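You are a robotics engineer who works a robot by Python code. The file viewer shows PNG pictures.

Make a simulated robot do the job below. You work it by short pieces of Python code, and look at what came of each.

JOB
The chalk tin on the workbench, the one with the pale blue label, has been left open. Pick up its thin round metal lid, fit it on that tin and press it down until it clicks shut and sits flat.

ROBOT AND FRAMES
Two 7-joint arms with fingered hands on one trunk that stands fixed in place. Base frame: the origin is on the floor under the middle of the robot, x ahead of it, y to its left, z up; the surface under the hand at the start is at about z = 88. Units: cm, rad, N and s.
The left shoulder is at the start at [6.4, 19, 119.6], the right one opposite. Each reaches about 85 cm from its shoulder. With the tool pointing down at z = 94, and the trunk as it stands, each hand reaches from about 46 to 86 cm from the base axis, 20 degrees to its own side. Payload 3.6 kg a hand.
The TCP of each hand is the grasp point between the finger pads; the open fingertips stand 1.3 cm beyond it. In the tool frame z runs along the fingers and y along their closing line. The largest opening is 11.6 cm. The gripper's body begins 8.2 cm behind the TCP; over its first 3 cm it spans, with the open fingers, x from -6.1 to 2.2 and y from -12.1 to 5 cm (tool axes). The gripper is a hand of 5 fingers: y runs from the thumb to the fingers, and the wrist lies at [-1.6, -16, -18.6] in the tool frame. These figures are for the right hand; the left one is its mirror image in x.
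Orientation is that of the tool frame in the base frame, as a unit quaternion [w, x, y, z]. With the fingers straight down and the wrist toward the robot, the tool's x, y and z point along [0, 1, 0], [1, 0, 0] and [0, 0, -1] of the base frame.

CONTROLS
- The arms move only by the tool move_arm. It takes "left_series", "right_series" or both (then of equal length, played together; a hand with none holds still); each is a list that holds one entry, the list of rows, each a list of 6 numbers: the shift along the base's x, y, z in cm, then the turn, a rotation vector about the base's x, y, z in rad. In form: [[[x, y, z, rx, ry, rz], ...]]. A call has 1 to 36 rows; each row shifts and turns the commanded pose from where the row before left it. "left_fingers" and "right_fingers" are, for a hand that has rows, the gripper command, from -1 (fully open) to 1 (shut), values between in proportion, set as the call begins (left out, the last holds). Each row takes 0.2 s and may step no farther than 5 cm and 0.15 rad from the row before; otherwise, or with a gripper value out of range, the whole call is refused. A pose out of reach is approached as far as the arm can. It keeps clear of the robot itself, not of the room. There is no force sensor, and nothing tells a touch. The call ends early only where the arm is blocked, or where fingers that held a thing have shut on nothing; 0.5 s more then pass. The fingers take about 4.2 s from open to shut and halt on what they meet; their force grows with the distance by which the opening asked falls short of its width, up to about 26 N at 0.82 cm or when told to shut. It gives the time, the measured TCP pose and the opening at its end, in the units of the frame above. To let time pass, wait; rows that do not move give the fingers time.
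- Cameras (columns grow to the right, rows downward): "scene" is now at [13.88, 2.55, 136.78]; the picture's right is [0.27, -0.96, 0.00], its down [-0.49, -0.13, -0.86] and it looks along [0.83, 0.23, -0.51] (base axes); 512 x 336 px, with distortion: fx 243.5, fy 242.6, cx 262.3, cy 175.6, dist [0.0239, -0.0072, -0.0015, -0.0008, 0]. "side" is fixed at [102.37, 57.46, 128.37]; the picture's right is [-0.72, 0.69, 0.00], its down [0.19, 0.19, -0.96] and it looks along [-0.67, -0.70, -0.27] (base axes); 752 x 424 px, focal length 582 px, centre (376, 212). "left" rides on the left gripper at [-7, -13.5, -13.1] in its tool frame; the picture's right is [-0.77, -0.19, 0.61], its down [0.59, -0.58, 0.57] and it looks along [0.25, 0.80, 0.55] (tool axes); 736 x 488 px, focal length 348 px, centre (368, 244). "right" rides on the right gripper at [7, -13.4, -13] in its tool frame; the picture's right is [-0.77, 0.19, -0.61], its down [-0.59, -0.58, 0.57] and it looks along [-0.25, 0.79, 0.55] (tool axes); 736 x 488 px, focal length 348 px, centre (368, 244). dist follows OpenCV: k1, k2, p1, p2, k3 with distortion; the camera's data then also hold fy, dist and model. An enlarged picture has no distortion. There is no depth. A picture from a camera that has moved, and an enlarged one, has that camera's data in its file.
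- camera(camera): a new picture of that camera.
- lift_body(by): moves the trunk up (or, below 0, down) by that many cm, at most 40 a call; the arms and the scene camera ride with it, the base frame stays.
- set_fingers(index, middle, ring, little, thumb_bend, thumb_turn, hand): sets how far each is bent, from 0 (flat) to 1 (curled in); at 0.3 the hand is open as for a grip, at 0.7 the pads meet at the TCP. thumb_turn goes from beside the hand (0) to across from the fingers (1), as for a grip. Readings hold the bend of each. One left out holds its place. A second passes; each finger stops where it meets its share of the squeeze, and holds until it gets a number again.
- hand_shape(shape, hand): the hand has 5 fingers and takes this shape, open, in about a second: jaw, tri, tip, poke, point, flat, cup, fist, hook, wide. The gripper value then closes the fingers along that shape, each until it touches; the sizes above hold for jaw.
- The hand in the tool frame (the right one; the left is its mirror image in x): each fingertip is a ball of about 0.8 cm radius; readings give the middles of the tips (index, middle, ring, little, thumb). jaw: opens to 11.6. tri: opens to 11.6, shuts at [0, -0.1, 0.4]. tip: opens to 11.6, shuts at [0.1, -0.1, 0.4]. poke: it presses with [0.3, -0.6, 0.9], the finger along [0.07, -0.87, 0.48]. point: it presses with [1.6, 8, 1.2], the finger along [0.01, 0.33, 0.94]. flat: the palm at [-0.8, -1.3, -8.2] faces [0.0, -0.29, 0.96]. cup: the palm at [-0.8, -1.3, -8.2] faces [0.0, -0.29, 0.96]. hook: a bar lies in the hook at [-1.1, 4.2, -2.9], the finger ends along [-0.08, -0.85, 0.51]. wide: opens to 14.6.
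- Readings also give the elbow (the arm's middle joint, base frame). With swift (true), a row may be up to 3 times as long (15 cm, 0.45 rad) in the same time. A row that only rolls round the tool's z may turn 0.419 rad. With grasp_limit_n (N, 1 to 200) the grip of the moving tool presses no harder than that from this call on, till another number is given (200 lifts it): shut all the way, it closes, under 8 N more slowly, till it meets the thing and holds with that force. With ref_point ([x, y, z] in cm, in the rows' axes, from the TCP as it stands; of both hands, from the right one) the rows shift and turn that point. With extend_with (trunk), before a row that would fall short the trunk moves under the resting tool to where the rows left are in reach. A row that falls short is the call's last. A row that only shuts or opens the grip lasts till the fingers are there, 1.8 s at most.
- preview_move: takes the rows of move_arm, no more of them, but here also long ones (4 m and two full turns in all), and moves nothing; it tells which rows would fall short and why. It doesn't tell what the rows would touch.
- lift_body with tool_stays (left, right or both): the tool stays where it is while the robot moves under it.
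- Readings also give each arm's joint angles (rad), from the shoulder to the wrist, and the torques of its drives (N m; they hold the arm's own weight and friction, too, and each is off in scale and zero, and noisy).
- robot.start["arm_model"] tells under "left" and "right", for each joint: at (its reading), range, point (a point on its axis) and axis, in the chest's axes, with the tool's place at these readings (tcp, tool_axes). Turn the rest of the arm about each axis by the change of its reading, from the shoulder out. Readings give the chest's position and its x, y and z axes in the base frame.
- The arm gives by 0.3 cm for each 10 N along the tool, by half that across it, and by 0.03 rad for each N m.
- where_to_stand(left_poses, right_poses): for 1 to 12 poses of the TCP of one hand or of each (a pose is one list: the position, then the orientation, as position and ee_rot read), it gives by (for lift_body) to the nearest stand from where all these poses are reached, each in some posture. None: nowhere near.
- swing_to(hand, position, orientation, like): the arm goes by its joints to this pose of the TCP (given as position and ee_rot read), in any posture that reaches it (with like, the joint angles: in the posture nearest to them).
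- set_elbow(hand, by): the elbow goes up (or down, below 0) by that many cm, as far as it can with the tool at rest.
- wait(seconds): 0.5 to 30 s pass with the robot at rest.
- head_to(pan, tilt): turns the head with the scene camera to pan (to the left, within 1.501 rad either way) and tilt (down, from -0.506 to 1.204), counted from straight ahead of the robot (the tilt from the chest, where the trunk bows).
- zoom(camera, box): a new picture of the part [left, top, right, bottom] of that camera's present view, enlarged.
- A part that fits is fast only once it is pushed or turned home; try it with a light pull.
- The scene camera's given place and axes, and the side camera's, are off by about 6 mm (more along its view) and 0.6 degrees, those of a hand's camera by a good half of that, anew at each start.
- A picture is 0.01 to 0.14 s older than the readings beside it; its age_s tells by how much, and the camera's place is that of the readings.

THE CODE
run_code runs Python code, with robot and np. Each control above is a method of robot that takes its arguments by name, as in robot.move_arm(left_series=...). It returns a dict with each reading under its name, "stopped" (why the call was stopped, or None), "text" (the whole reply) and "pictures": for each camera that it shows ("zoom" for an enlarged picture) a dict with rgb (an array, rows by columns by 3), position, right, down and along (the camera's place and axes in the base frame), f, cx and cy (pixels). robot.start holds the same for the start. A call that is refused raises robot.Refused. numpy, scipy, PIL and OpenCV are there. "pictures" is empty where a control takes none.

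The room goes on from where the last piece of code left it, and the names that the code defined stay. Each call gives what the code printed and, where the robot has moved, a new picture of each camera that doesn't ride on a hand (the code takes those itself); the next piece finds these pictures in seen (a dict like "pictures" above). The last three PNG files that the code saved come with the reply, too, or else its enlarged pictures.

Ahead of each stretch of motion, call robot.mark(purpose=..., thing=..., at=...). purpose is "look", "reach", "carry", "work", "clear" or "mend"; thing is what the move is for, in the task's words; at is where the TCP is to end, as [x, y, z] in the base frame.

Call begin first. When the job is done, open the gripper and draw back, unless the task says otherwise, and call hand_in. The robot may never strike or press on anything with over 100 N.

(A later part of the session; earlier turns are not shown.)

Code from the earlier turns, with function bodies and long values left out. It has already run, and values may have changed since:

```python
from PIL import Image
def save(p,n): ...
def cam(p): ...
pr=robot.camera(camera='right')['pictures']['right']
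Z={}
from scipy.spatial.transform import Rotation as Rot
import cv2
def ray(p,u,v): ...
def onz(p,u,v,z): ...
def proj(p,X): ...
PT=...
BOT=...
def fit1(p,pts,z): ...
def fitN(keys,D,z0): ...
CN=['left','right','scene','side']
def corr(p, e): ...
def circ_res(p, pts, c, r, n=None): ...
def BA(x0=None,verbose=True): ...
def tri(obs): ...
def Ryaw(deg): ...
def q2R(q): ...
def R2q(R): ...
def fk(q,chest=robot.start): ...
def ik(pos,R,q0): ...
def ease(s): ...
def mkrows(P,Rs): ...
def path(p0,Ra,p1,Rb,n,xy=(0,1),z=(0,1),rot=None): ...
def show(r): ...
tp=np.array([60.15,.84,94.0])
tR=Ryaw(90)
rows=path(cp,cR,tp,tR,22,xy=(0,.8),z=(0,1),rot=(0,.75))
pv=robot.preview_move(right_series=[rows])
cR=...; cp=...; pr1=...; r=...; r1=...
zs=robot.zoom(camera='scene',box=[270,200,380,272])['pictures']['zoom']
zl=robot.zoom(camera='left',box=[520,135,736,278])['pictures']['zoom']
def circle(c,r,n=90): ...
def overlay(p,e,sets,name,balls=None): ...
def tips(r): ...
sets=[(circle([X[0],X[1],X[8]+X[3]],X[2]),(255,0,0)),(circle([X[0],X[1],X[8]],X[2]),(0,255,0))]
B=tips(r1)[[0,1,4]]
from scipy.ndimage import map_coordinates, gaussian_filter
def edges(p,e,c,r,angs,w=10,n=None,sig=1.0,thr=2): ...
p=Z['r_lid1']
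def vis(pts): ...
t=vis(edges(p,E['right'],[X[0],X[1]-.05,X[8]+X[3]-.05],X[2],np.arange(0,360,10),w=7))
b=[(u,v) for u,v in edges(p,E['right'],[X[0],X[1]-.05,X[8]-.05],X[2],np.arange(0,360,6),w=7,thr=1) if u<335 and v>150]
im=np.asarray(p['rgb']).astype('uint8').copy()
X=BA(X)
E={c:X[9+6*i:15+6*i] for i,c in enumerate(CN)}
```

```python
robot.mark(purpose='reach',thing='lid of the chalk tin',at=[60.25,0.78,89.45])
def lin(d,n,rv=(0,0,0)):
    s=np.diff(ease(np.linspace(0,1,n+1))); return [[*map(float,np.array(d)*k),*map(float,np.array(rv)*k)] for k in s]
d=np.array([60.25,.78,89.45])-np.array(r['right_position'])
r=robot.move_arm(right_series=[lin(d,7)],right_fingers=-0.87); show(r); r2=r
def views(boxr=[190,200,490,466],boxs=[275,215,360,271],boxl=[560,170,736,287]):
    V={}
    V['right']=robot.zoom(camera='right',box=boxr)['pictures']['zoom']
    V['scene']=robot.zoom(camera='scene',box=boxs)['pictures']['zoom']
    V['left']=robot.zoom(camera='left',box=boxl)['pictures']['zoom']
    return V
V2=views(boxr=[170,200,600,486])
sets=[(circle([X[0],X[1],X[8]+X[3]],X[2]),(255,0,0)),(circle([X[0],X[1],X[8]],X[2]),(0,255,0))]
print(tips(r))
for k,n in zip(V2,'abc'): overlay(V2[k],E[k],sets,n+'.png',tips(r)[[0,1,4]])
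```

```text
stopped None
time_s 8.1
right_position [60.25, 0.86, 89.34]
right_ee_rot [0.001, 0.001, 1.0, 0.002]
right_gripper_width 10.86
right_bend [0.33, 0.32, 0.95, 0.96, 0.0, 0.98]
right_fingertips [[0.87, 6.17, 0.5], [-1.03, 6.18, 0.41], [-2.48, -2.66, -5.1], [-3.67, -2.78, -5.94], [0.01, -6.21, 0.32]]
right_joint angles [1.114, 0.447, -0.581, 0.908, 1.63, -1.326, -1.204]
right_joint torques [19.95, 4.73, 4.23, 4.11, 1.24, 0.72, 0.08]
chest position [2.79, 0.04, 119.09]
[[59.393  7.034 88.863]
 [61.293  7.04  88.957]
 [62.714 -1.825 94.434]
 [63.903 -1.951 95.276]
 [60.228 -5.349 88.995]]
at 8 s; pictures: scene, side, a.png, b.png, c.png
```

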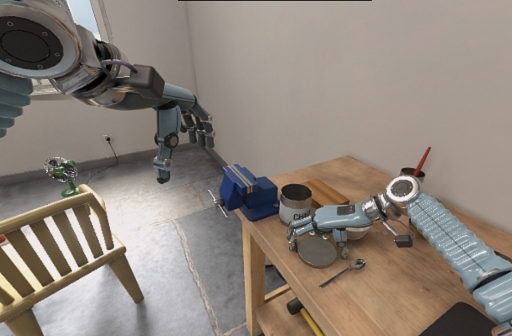

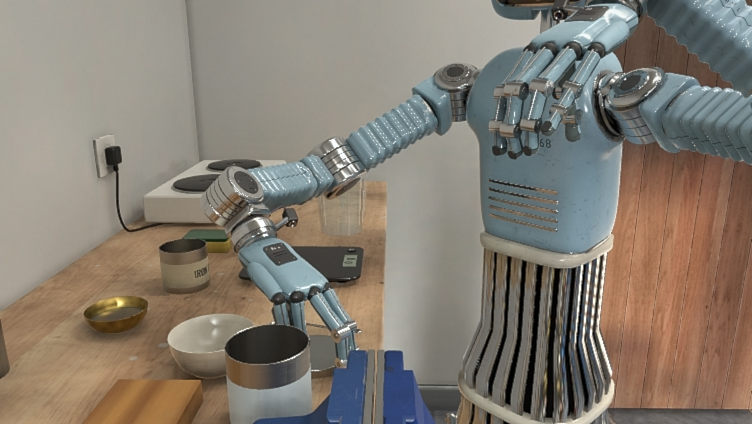

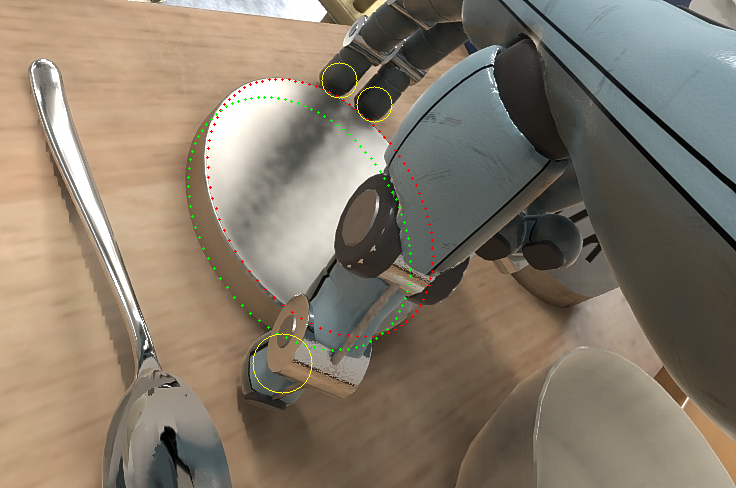

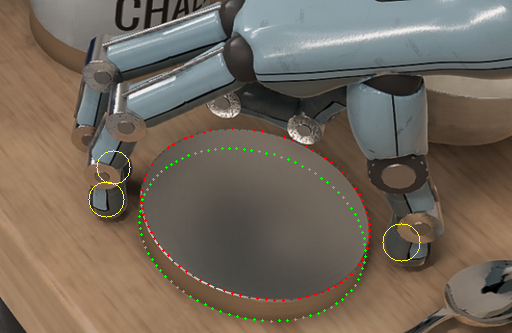

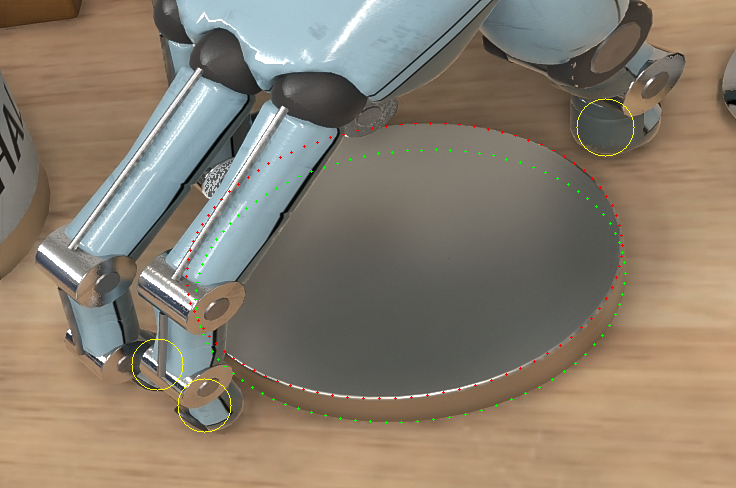

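```python
robot.mark(purpose='reach',thing='lid of the chalk tin',at=[60.25,0.8,89.35])
r=robot.move_arm(right_series=[[[0,0,0,0,0,0]]],right_fingers=1,grasp_limit_n=15); show(r); r3=r
V3=views(boxr=[170,200,600,486])
print(tips(r))
for k,n in zip(V3,'abc'): overlay(V3[k],E[k],sets,n+'.png',tips(r)[[0,1,4]])
```

```text
stopped None
time_s 9.6
right_position [60.27, 0.82, 89.69]
right_ee_rot [0.0, 0.001, 1.0, -0.001]
right_gripper_width 9.26
right_bend [0.4, 0.4, 0.98, 0.99, 0.37, 0.99]
right_fingertips [[0.93, 5.12, 0.49], [-1.05, 5.11, 0.39], [-2.62, -2.86, -5.69], [-3.69, -2.77, -6.62], [-0.02, -5.56, 0.58]]
right_joint angles [1.117, 0.449, -0.585, 0.911, 1.628, -1.328, -1.196]
right_joint torques [18.7, 4.22, 3.47, 3.25, 0.82, 0.51, -0.05]
chest position [2.76, 0.05, 119.09]
[[59.35   5.941 89.19 ]
 [61.33   5.927 89.29 ]
 [62.884 -2.034 95.386]
 [63.954 -1.944 96.316]
 [60.279 -4.741 89.121]]
at 10 s; pictures: scene, side, a.png, b.png, c.png
```

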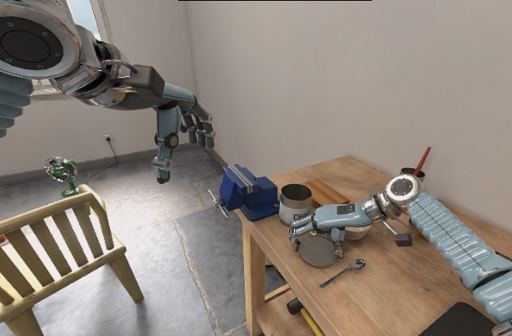

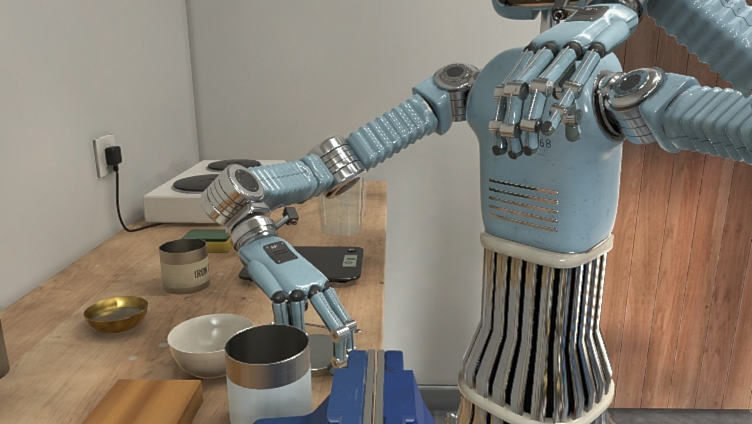

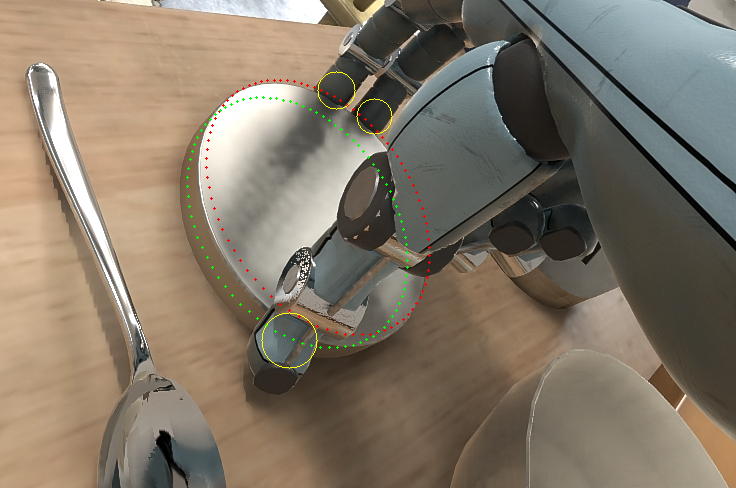

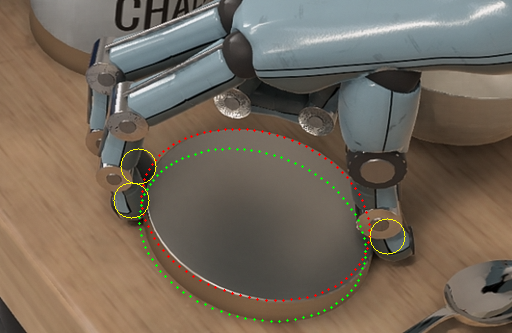

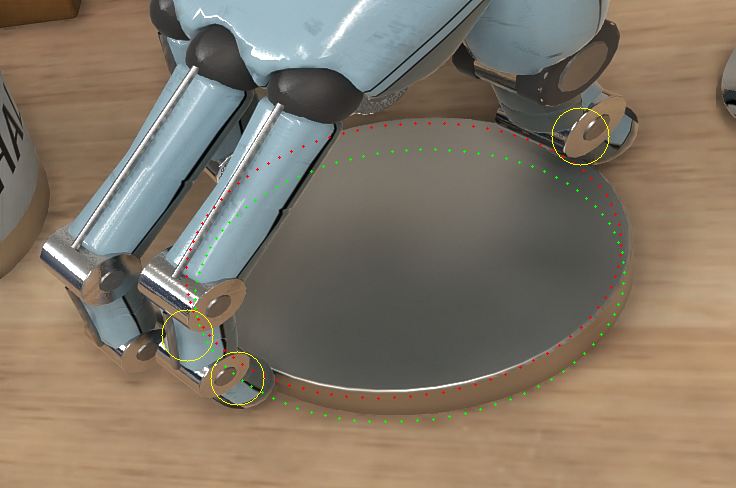

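```python
a=robot.zoom(camera='right',box=[270,330,450,450])['pictures']['zoom'];save(a,'a.png')
b=robot.zoom(camera='right',box=[310,210,433,292])['pictures']['zoom'];save(b,'b.png')
c=robot.zoom(camera='scene',box=[280,225,355,274])['pictures']['zoom'];Image.fromarray(np.asarray(c['rgb']).astype('uint8')).resize((1024,668),Image.BICUBIC).save('c.png')
```

```text
at 10 s; pictures: a.png, b.png, c.png
```

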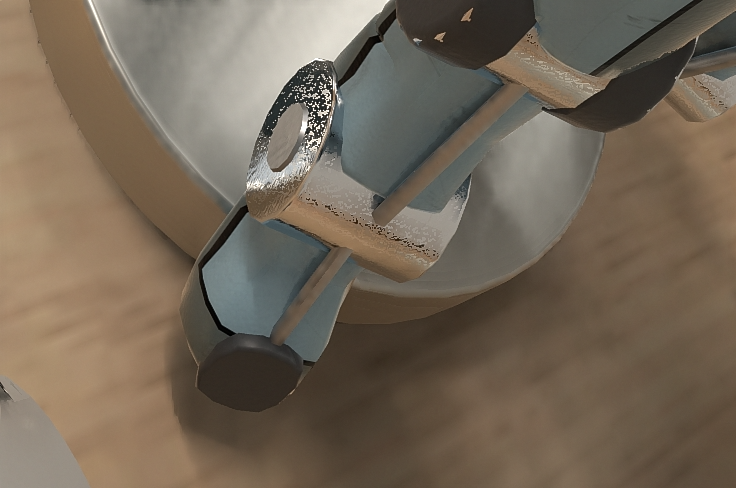

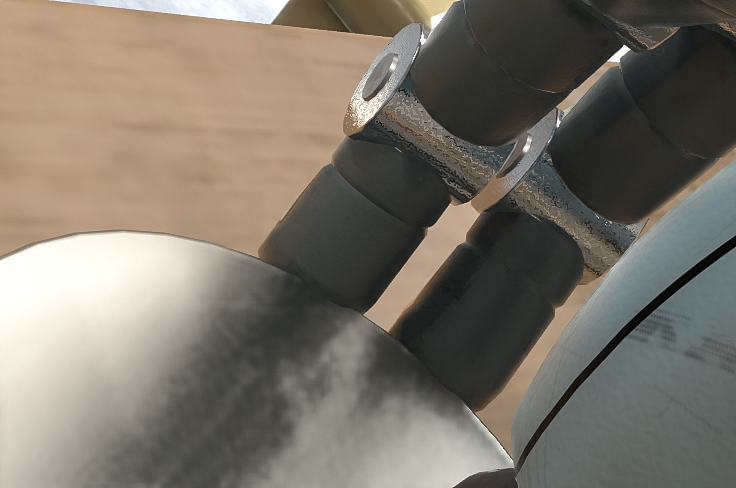

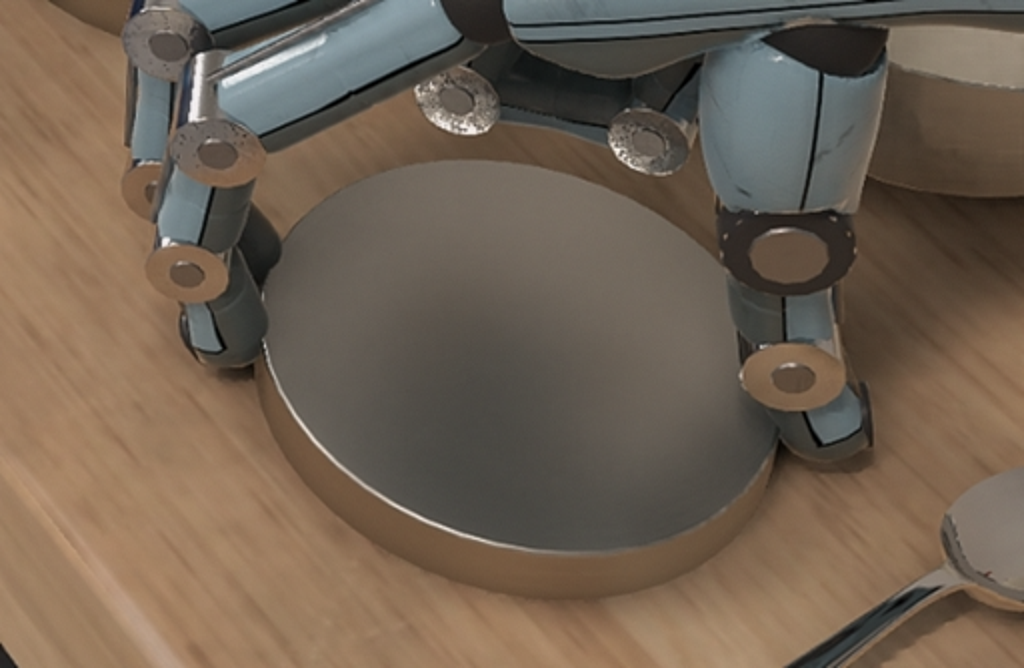

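```python
robot.mark(purpose='carry',thing='lid of the chalk tin',at=[60.27,0.8,92.3])
r=robot.move_arm(right_series=[lin([0,0,3],6)]); show(r); r4=r
V4=views(boxr=[170,200,600,486],boxs=[275,210,360,266],boxl=[560,160,736,277])
print(tips(r))
for k,n in zip(V4,'abc'): save(V4[k],n+'.png')
```

```text
stopped stopped in row 6 (right hand): the held thing left the tool; the commanded pose is now the measured one
time_s 11.0
right_position [60.31, 0.91, 92.27]
right_ee_rot [0.002, 0.001, 1.0, 0.001]
right_gripper_width 6.77
right_bend [0.48, 0.49, 0.95, 0.97, 0.45, 0.99]
right_fingertips [[1.03, 3.88, 0.52], [-0.96, 3.73, 0.55], [-2.57, -2.7, -5.28], [-3.64, -2.95, -6.1], [0.03, -4.53, 0.52]]
right_joint angles [1.14, 0.471, -0.569, 0.96, 1.632, -1.356, -1.141]
right_joint torques [20.8, 4.15, 4.86, 4.15, 1.22, 0.62, 0.04]
chest position [2.8, 0.04, 119.09]
[[59.29   4.793 91.754]
 [61.28   4.639 91.731]
 [62.853 -1.806 97.555]
 [63.92  -2.059 98.379]
 [60.273 -3.619 91.741]]
at 11 s; pictures: scene, side, a.png, b.png, c.png
```

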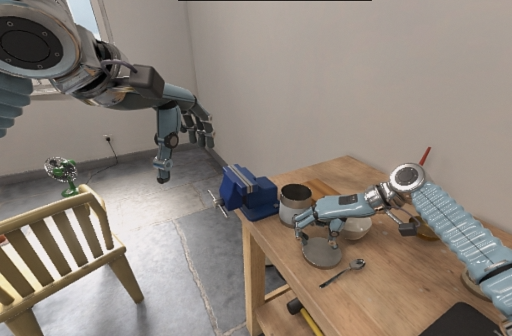

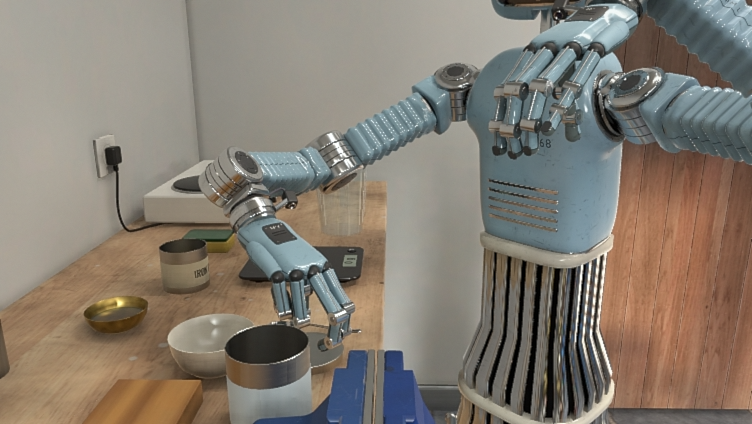

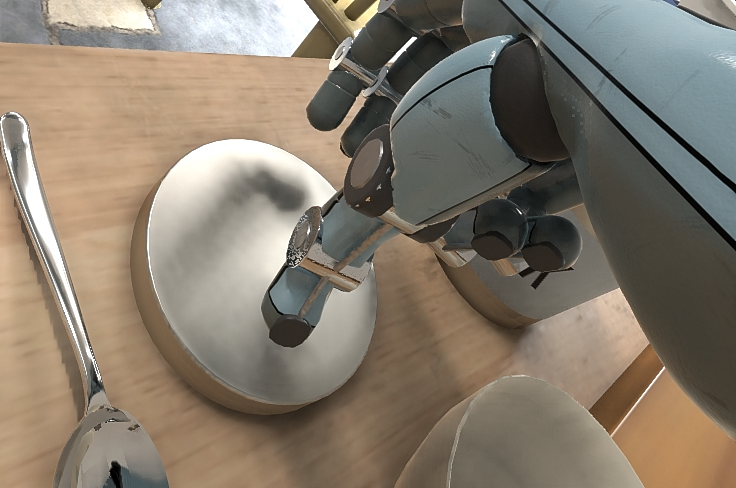

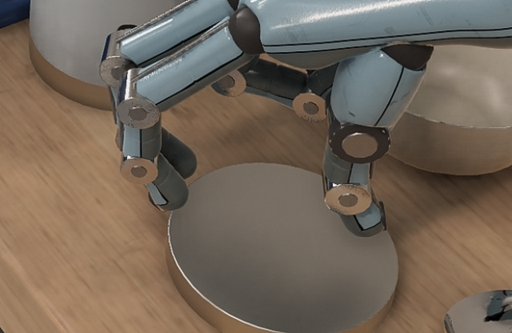

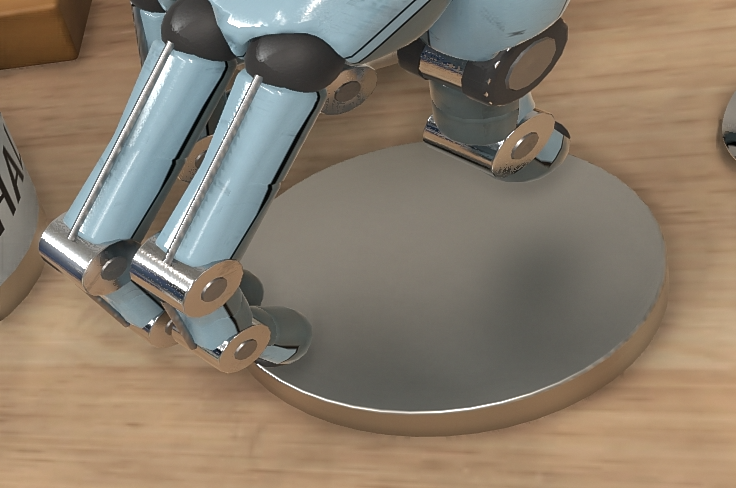

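```python
V4b=views(boxr=[190,260,440,460],boxs=[280,222,365,278],boxl=[580,180,736,284])
for k,n in zip(V4b,'abc'): save(V4b[k],n+'.png')
zt=X[8]
P4={'right':[(148,240),(155,195),(185,156),(240,139),(290,153),(330,186),(377,295),(365,350),(330,390),(275,404),(220,385),(175,335)],
'left':[(265,372),(330,402),(410,412),(500,400),(580,370),(640,320),(666,255),(640,195),(590,163),(400,145),(330,165)],
'scene':[(169,235),(190,187),(245,163),(310,174),(398,265),(385,308),(240,322),(190,285)]}
for k in P4: print(k,fit1(corr(V4[k],E[k]),P4[k],zt+X[3]))
q=corr(V4['right'],E['right'])
print('spoon',[onz(q,u,v,zt+.6) for u,v in [(105,390),(115,408),(140,425),(160,455),(170,485)]])
```

```text
right (array([60.242, -0.674,  4.757]), np.float64(0.04125738537755204))
left (array([60.38 , -0.408,  4.807]), np.float64(0.03242426428621799))
scene (array([60.194, -0.418,  4.797]), np.float64(0.05599135207852954))
spoon [array([57.067, -6.761, 88.562]), array([57.526, -7.029, 88.562]), array([58.347, -7.113, 88.562]), array([59.183, -7.521, 88.562]), array([59.742, -8.022, 88.562])]
at 13 s; pictures: a.png, b.png, c.png
```

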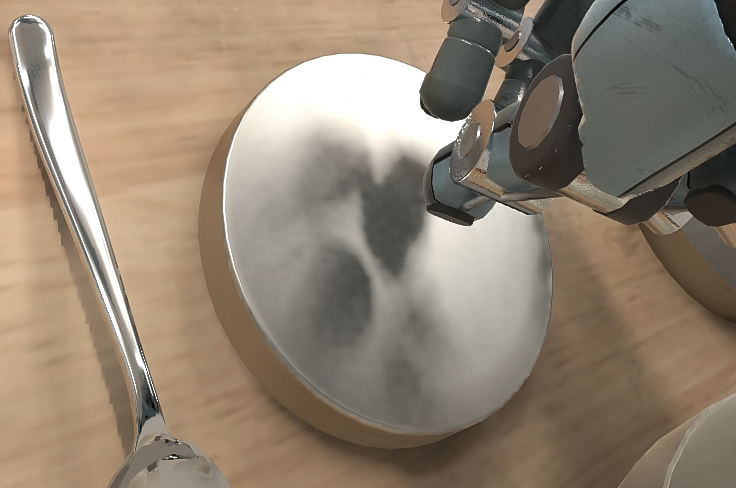

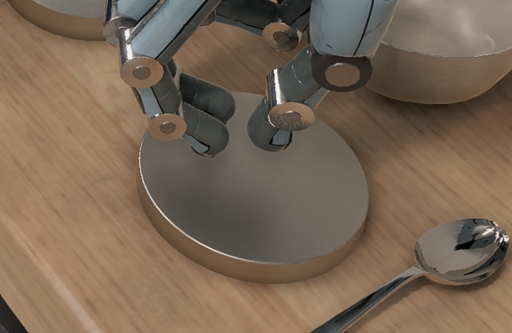

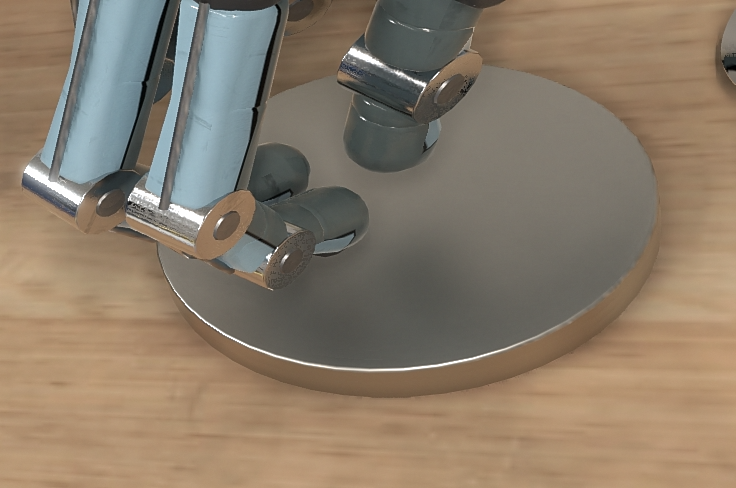

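```python
P4b={'right':[(223,205),(232,140),(265,87),(310,60),(360,54),(415,67),(551,280),(543,340),(510,397),(460,429),(405,434),(340,407),(280,352),(240,280)],
'left':[(165,272),(220,328),(300,361),(390,370),(480,357),(570,322),(635,265),(657,200),(625,125),(560,83),(500,70)],
'scene':[(139,165),(155,208),(200,245),(270,264),(330,252),(362,222),(368,180),(345,137)]}
for k in P4b: print(k,fit1(corr(V4b[k],E[k]),P4b[k],zt+X[3]))
lid=np.array([60.27,-0.55])
Rg=Ryaw(95); yv=Rg.apply([0,1,0])
g=np.r_[lid,89.38]+0.6*yv
print(g)
robot.mark(purpose='mend',thing='lid of the chalk tin',at=[*map(float,g)])
cur=np.array(r['right_position']); 
rows=lin(np.r_[g[:2],91.6]-cur,20,(Rg*q2R(r['right_ee_rot']).inv()).as_rotvec())
pv=robot.preview_move(right_series=[rows+[[0,0,-2.4,0,0,0]]]);print(pv['text'])
if pv['text'].startswith('every row'):
    r=robot.move_arm(right_series=[rows],right_fingers=-1,grasp_limit_n=8); show(r); r5=r
    V5=views(boxr=[170,200,600,486],boxs=[275,215,360,271],boxl=[560,160,736,277])
    print(tips(r))
    for k,n in zip(V5,'abc'): overlay(V5[k],E[k],[(circle([*lid,zt+X[3]],X[2]),(255,0,0))],n+'.png',tips(r)[[0,1,4]])
```

```text
right (array([60.263, -0.641,  4.761]), np.float64(0.031643047952745286))
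left (array([60.276, -0.426,  4.764]), np.float64(0.030279307975244103))
scene (array([60.375, -0.389,  4.871]), np.float64(0.03841250496195342))
[60.218  0.048 89.38 ]
every row is in reach
right fingertips at the last pose, as now bent (base frame): [[59.2, 0.6, 88.7], [61.0, 0.6, 88.7], [63.0, -2.5, 94.3], [64.1, -2.6, 95.2], [60.2, -1.5, 88.8]]
stopped None
time_s 18.6
right_position [59.99, -0.2, 91.58]
right_ee_rot [0.0, -0.042, 0.999, -0.002]
right_gripper_width 10.67
right_bend [0.3, 0.3, 0.95, 0.96, 0.36, 0.97]
right_fingertips [[0.86, 6.61, 0.51], [-0.89, 6.55, 0.45], [-2.55, -2.7, -5.1], [-3.69, -2.91, -6.02], [-0.01, -6.77, 0.37]]
right_joint angles [1.176, 0.447, -0.569, 0.84, 1.66, -1.429, -1.278]
right_joint torques [20.52, 5.24, 4.33, 4.0, 1.29, 0.51, -0.03]
chest position [2.79, 0.04, 119.09]
[[58.578  6.312 91.044]
 [60.327  6.4   91.104]
 [62.757 -2.656 96.69 ]
 [63.91  -2.766 97.611]
 [60.568 -6.947 91.237]]
at 19 s; pictures: scene, side, a.png, b.png, c.png
```

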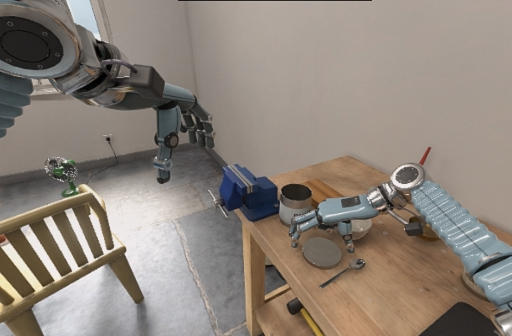

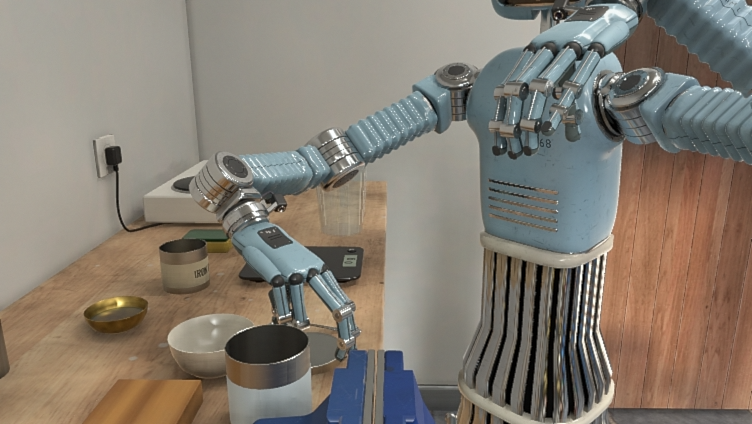

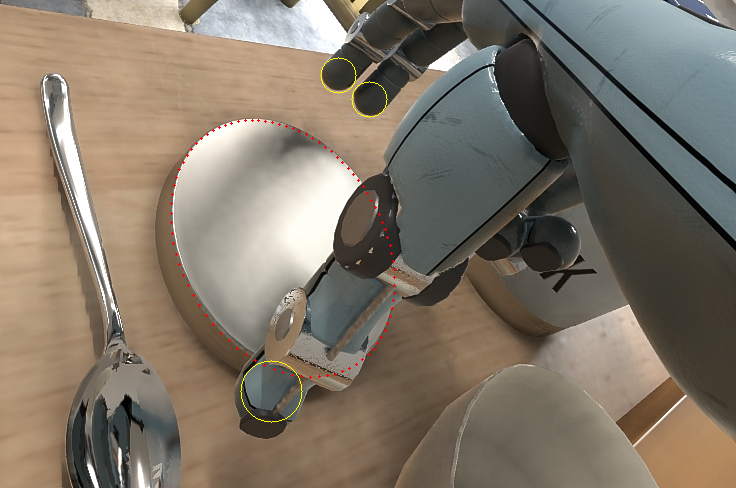

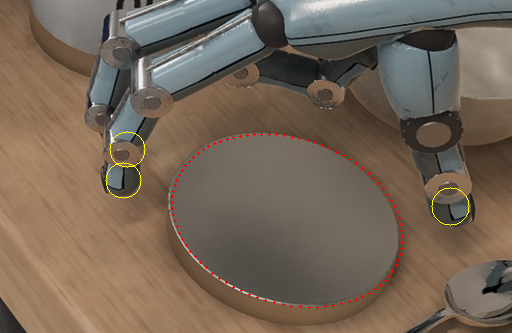

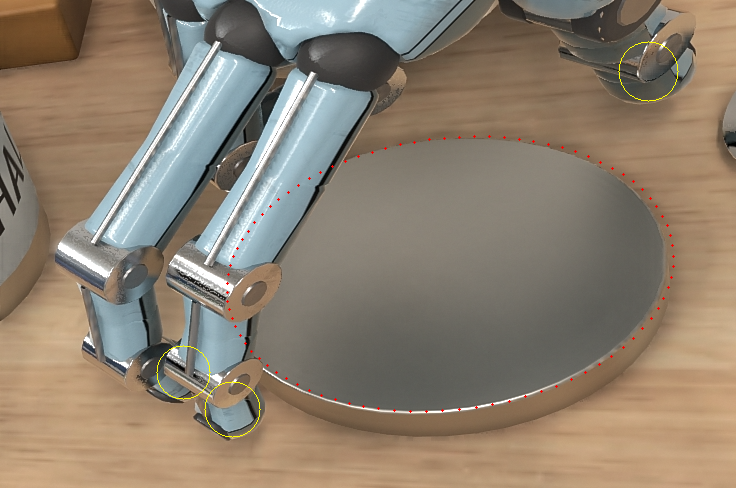

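```python
o=robot.zoom(camera='right',box=[170,200,600,486]); print(o['text'][:1500]); save(o['pictures']['zoom'],'a.png')
o=robot.zoom(camera='scene',box=[275,215,360,271]); save(o['pictures']['zoom'],'b.png')
im=[Image.fromarray(np.asarray(p['rgb']).astype('uint8')).crop((290,290,440,470)).resize((450,540),Image.BICUBIC) for p in (pr,pr1,robot.camera(camera='right')['pictures']['right'])]
W=Image.new('RGB',(1350,540))
for i,x in enumerate(im): W.paste(x,(450*i,0))
W.save('c.png')
```

```text
1.71 times; it has an f, cx and cy of its own
at 22 s; pictures: a.png, b.png, c.png
```

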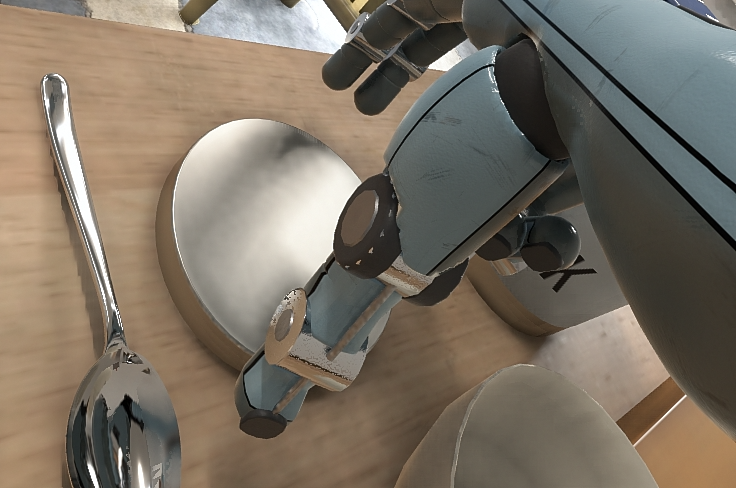

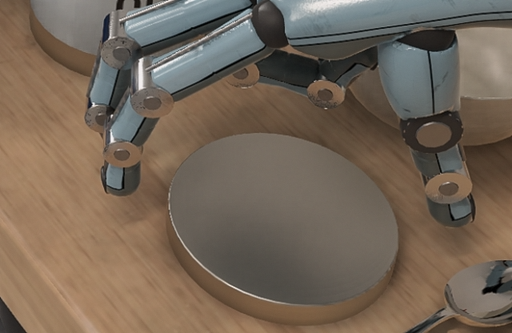

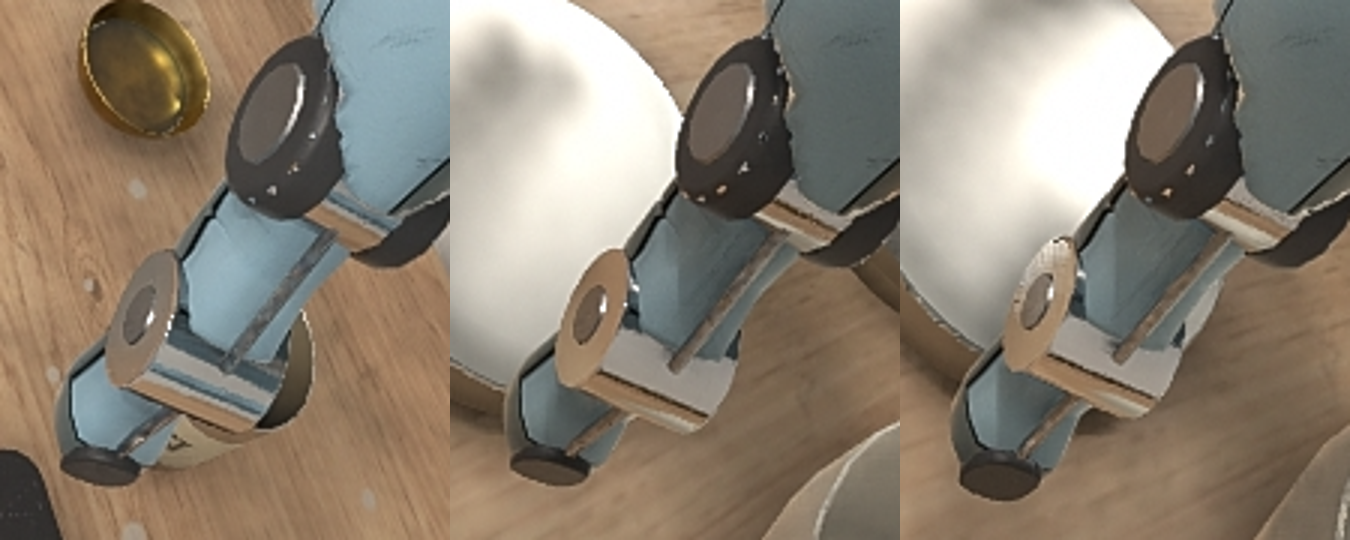

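```python
def thumbs(ps,name,box=(290,290,440,470)):
    im=[Image.fromarray(np.asarray(p['rgb']).astype('uint8')).crop(box).resize((450,540),Image.BICUBIC) for p in ps]
    W=Image.new('RGB',(450*len(im),540))
    for i,x in enumerate(im): W.paste(x,(450*i,0))
    W.save(name)
rc=lambda: robot.camera(camera='right')['pictures']['right']
p_a=rc()
r=robot.wait(seconds=0.5); show(r)
p_b=rc()
thumbs([pr1,p_a,p_b],'c.png')
```

```text
stopped None
time_s 24.3
right_position [59.99, -0.2, 91.58]
right_ee_rot [0.0, -0.042, 0.999, -0.002]
right_gripper_width 10.67
right_bend [0.3, 0.3, 0.95, 0.96, 0.36, 0.97]
right_fingertips [[0.86, 6.61, 0.51], [-0.89, 6.55, 0.45], [-2.55, -2.7, -5.1], [-3.69, -2.91, -6.02], [-0.01, -6.77, 0.37]]
right_joint angles [1.176, 0.447, -0.569, 0.84, 1.66, -1.429, -1.278]
right_joint torques [20.64, 4.59, 4.35, 3.62, 1.35, 0.5, -0.01]
chest position [2.79, 0.04, 119.09]
at 25 s; pictures: scene, side, c.png
```

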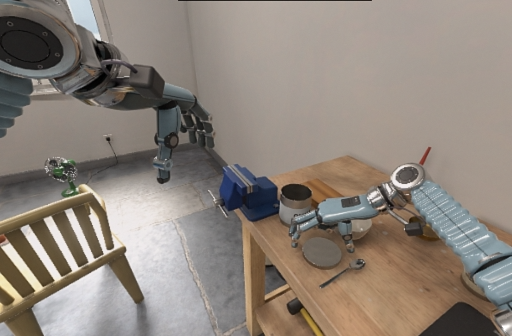

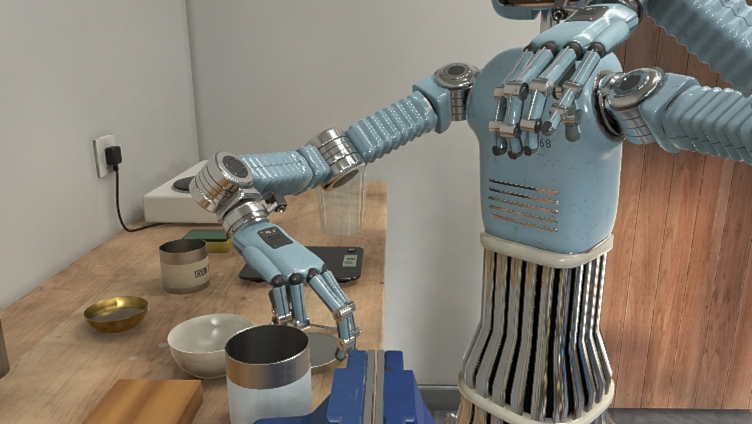

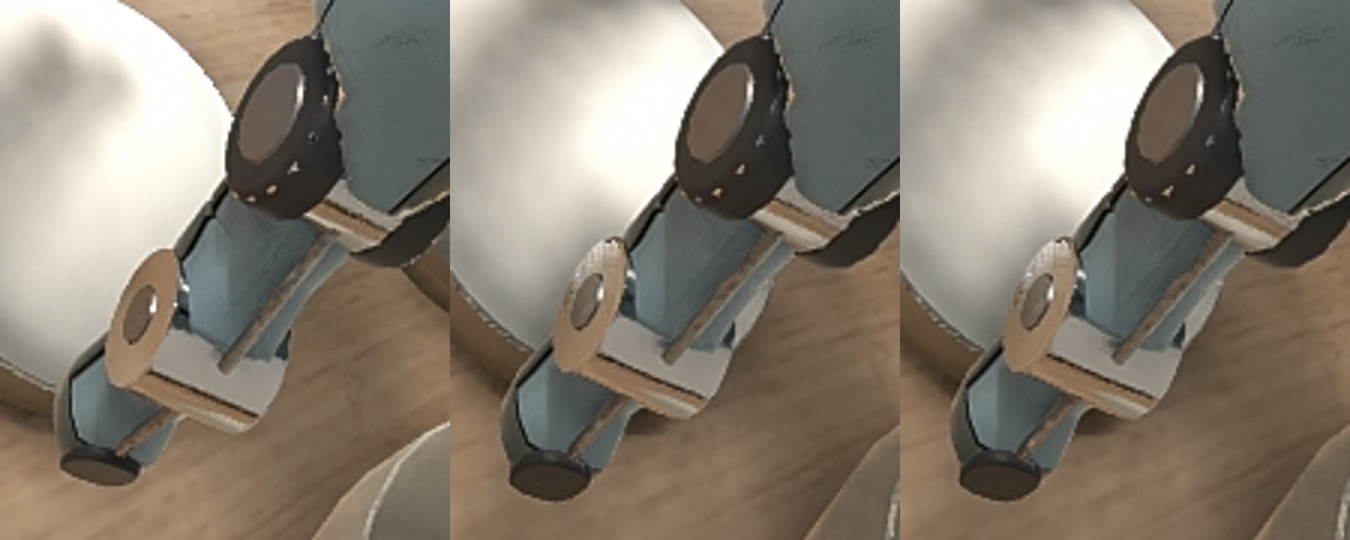

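```python
g=np.array([60.26,-0.3,89.42])
robot.mark(purpose='mend',thing='lid of the chalk tin',at=[*map(float,g)])
r=robot.move_arm(right_series=[lin(g-np.array(r['right_position']),6)],right_fingers=-0.87); show(r); r6=r
V6=views(boxr=[170,200,600,486],boxs=[278,218,363,274],boxl=[560,160,736,277])
print(tips(r))
lid=np.array([60.28,-.5])
for k,n in zip(V6,'abc'): overlay(V6[k],E[k],[(circle([*lid,zt+X[3]],X[2]),(255,0,0))],n+'.png',tips(r)[[0,1,4]])
```

```text
stopped None
time_s 26.2
right_position [60.35, -0.32, 89.49]
right_ee_rot [-0.001, -0.042, 0.999, -0.002]
right_gripper_width 10.92
right_bend [0.33, 0.33, 0.95, 0.96, 0.32, 0.98]
right_fingertips [[0.92, 6.19, 0.42], [-0.95, 6.24, 0.58], [-2.55, -2.7, -5.1], [-3.69, -2.91, -6.02], [-0.01, -6.23, 0.37]]
right_joint angles [1.175, 0.415, -0.569, 0.752, 1.653, -1.417, -1.351]
right_joint torques [20.56, 4.85, 3.76, 4.21, 1.22, 0.46, 0.1]
chest position [2.79, 0.04, 119.09]
[[58.913  5.769 89.048]
 [60.772  5.975 88.884]
 [63.127 -2.776 94.595]
 [64.282 -2.885 95.513]
 [60.882 -6.529 89.144]]
at 26 s; pictures: scene, side, a.png, b.png, c.png
```

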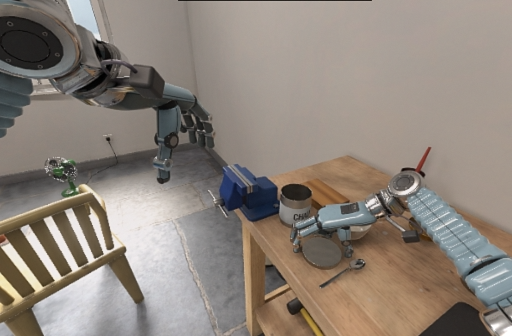

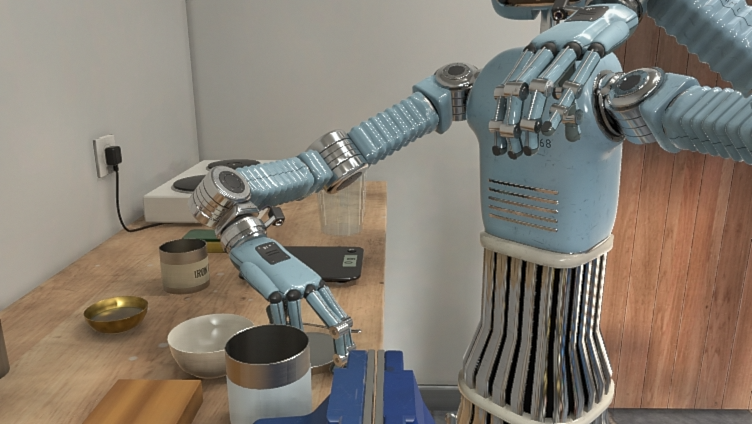

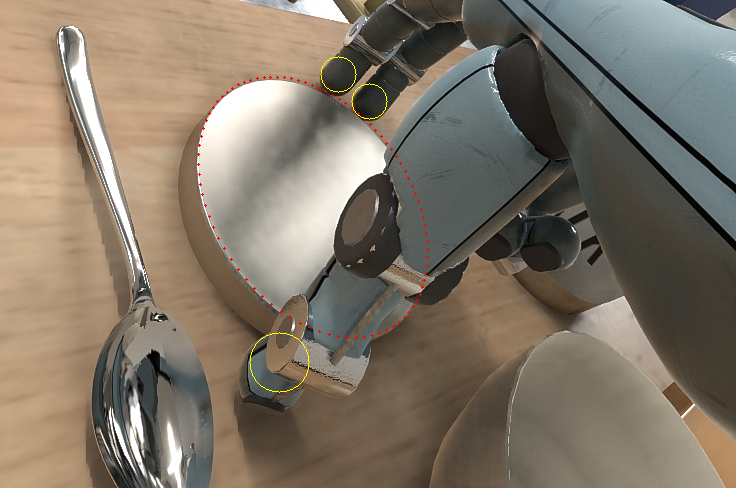

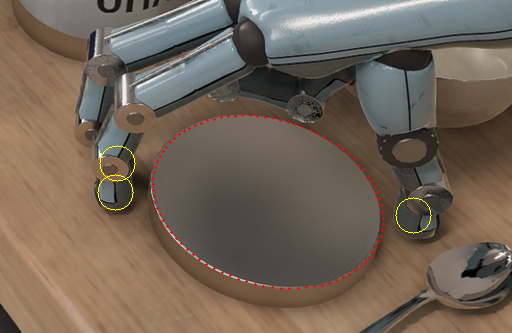

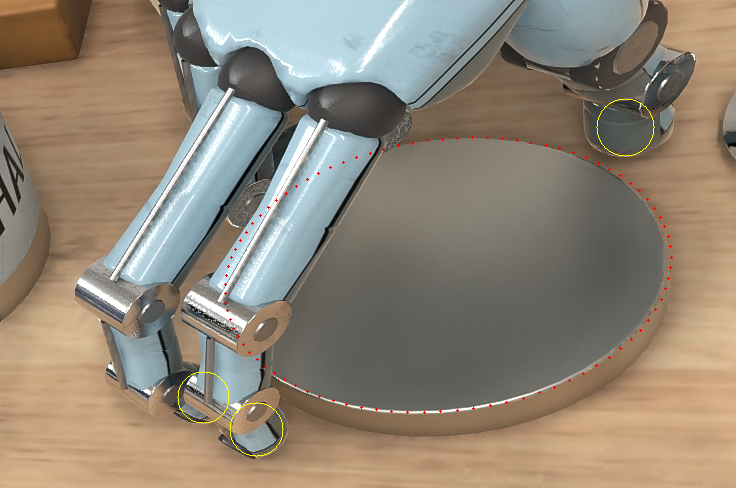

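```python
robot.mark(purpose='mend',thing='lid of the chalk tin',at=[60.3,-0.3,89.3])
r=robot.move_arm(right_series=[[[-0.04,0.03,-0.18,0,0,0]]]); show(r)
r=robot.set_fingers(index=0.48,middle=0.48,hand='right'); show(r); r7=r
V7=views(boxr=[170,200,600,486],boxs=[278,218,363,274],boxl=[560,160,736,277])
print(tips(r))
for k,n in zip(V7,'abc'): overlay(V7[k],E[k],[(circle([*lid,zt+X[3]],X[2]),(255,0,0))],n+'.png',tips(r)[[0,1,4]])
```

```text
stopped None
time_s 26.6
right_position [60.3, -0.22, 89.43]
right_ee_rot [0.0, -0.042, 0.999, -0.001]
right_gripper_width 10.91
right_bend [0.33, 0.33, 0.95, 0.96, 0.32, 0.98]
right_fingertips [[0.92, 6.19, 0.42], [-0.88, 6.15, 0.38], [-2.55, -2.7, -5.1], [-3.69, -2.91, -6.02], [-0.01, -6.23, 0.37]]
right_joint angles [1.171, 0.415, -0.569, 0.756, 1.651, -1.414, -1.351]
right_joint torques [19.33, 4.06, 3.76, 3.06, 0.99, 0.4, -0.02]
chest position [2.78, 0.04, 119.09]
stopped None
time_s 27.5
right_position [60.26, -0.08, 89.38]
right_ee_rot [0.001, -0.041, 0.999, 0.003]
right_gripper_width 10.51
right_bend [0.36, 0.37, 0.95, 0.96, 0.32, 0.98]
right_fingertips [[1.06, 5.71, 0.76], [-0.91, 5.61, 0.44], [-2.55, -2.7, -5.1], [-3.69, -2.91, -6.02], [-0.01, -6.23, 0.37]]
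right_joint angles [1.169, 0.415, -0.565, 0.754, 1.656, -1.414, -1.353]
right_joint torques [18.48, 4.99, 2.5, 2.72, 0.4, 0.03, -0.08]
chest position [2.77, 0.06, 119.09]
[[58.737  5.528 88.651]
 [60.708  5.588 88.975]
 [63.014 -2.593 94.47 ]
 [64.166 -2.714 95.391]
 [60.781 -6.286 88.973]]
at 28 s; pictures: scene, side, a.png, b.png, c.png
```

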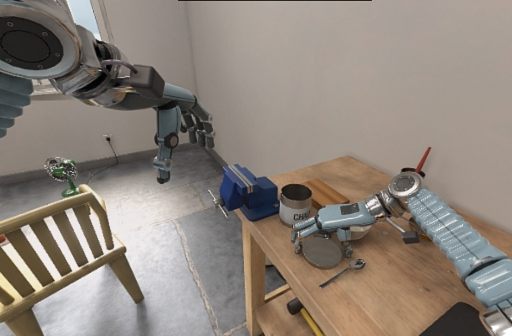

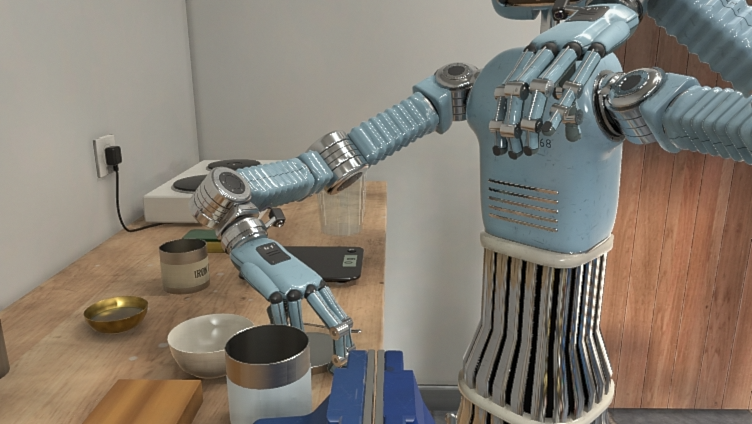

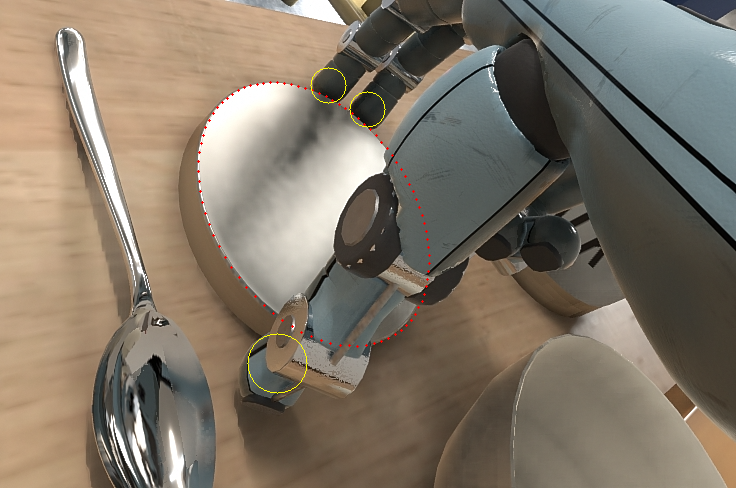

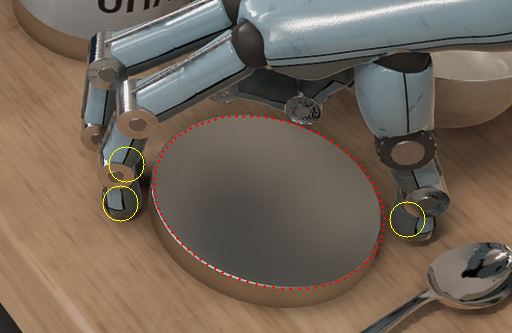

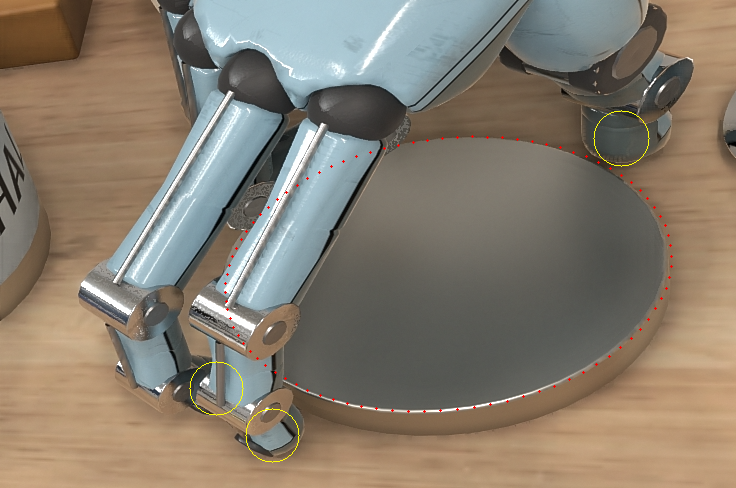

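```python
robot.mark(purpose='mend',thing='lid of the chalk tin',at=[60.3,-0.25,89.5])
r=robot.move_arm(right_series=[[[0,0,0.1,0,0,0],[0,0,0.1,0,0,0],[0,0,0,0,0,0],[0,0,0,0,0,0]]]); show(r)
V7=views(boxr=[170,200,600,486],boxs=[278,218,363,274],boxl=[560,160,736,277])
print(tips(r))
for k,n in zip(V7,'abc'): overlay(V7[k],E[k],[(circle([*lid,zt+X[3]],X[2]),(255,0,0))],n+'.png',tips(r)[[0,1,4]])
```

```text
stopped None
time_s 28.4
right_position [60.31, -0.05, 89.46]
right_ee_rot [-0.001, -0.041, 0.999, 0.001]
right_gripper_width 10.45
right_bend [0.37, 0.37, 0.95, 0.96, 0.32, 0.98]
right_fingertips [[0.97, 5.57, 0.7], [-0.91, 5.61, 0.44], [-2.55, -2.7, -5.1], [-3.69, -2.91, -6.02], [-0.01, -6.23, 0.37]]
right_joint angles [1.168, 0.417, -0.567, 0.764, 1.653, -1.414, -1.344]
right_joint torques [19.54, 4.95, 3.03, 3.03, 0.7, 0.1, -0.11]
chest position [2.78, 0.05, 119.09]
[[58.885  5.423 88.773]
 [60.756  5.617 89.03 ]
 [63.083 -2.542 94.549]
 [64.239 -2.659 95.467]
 [60.83  -6.258 89.077]]
at 28 s; pictures: scene, side, a.png, b.png, c.png
```

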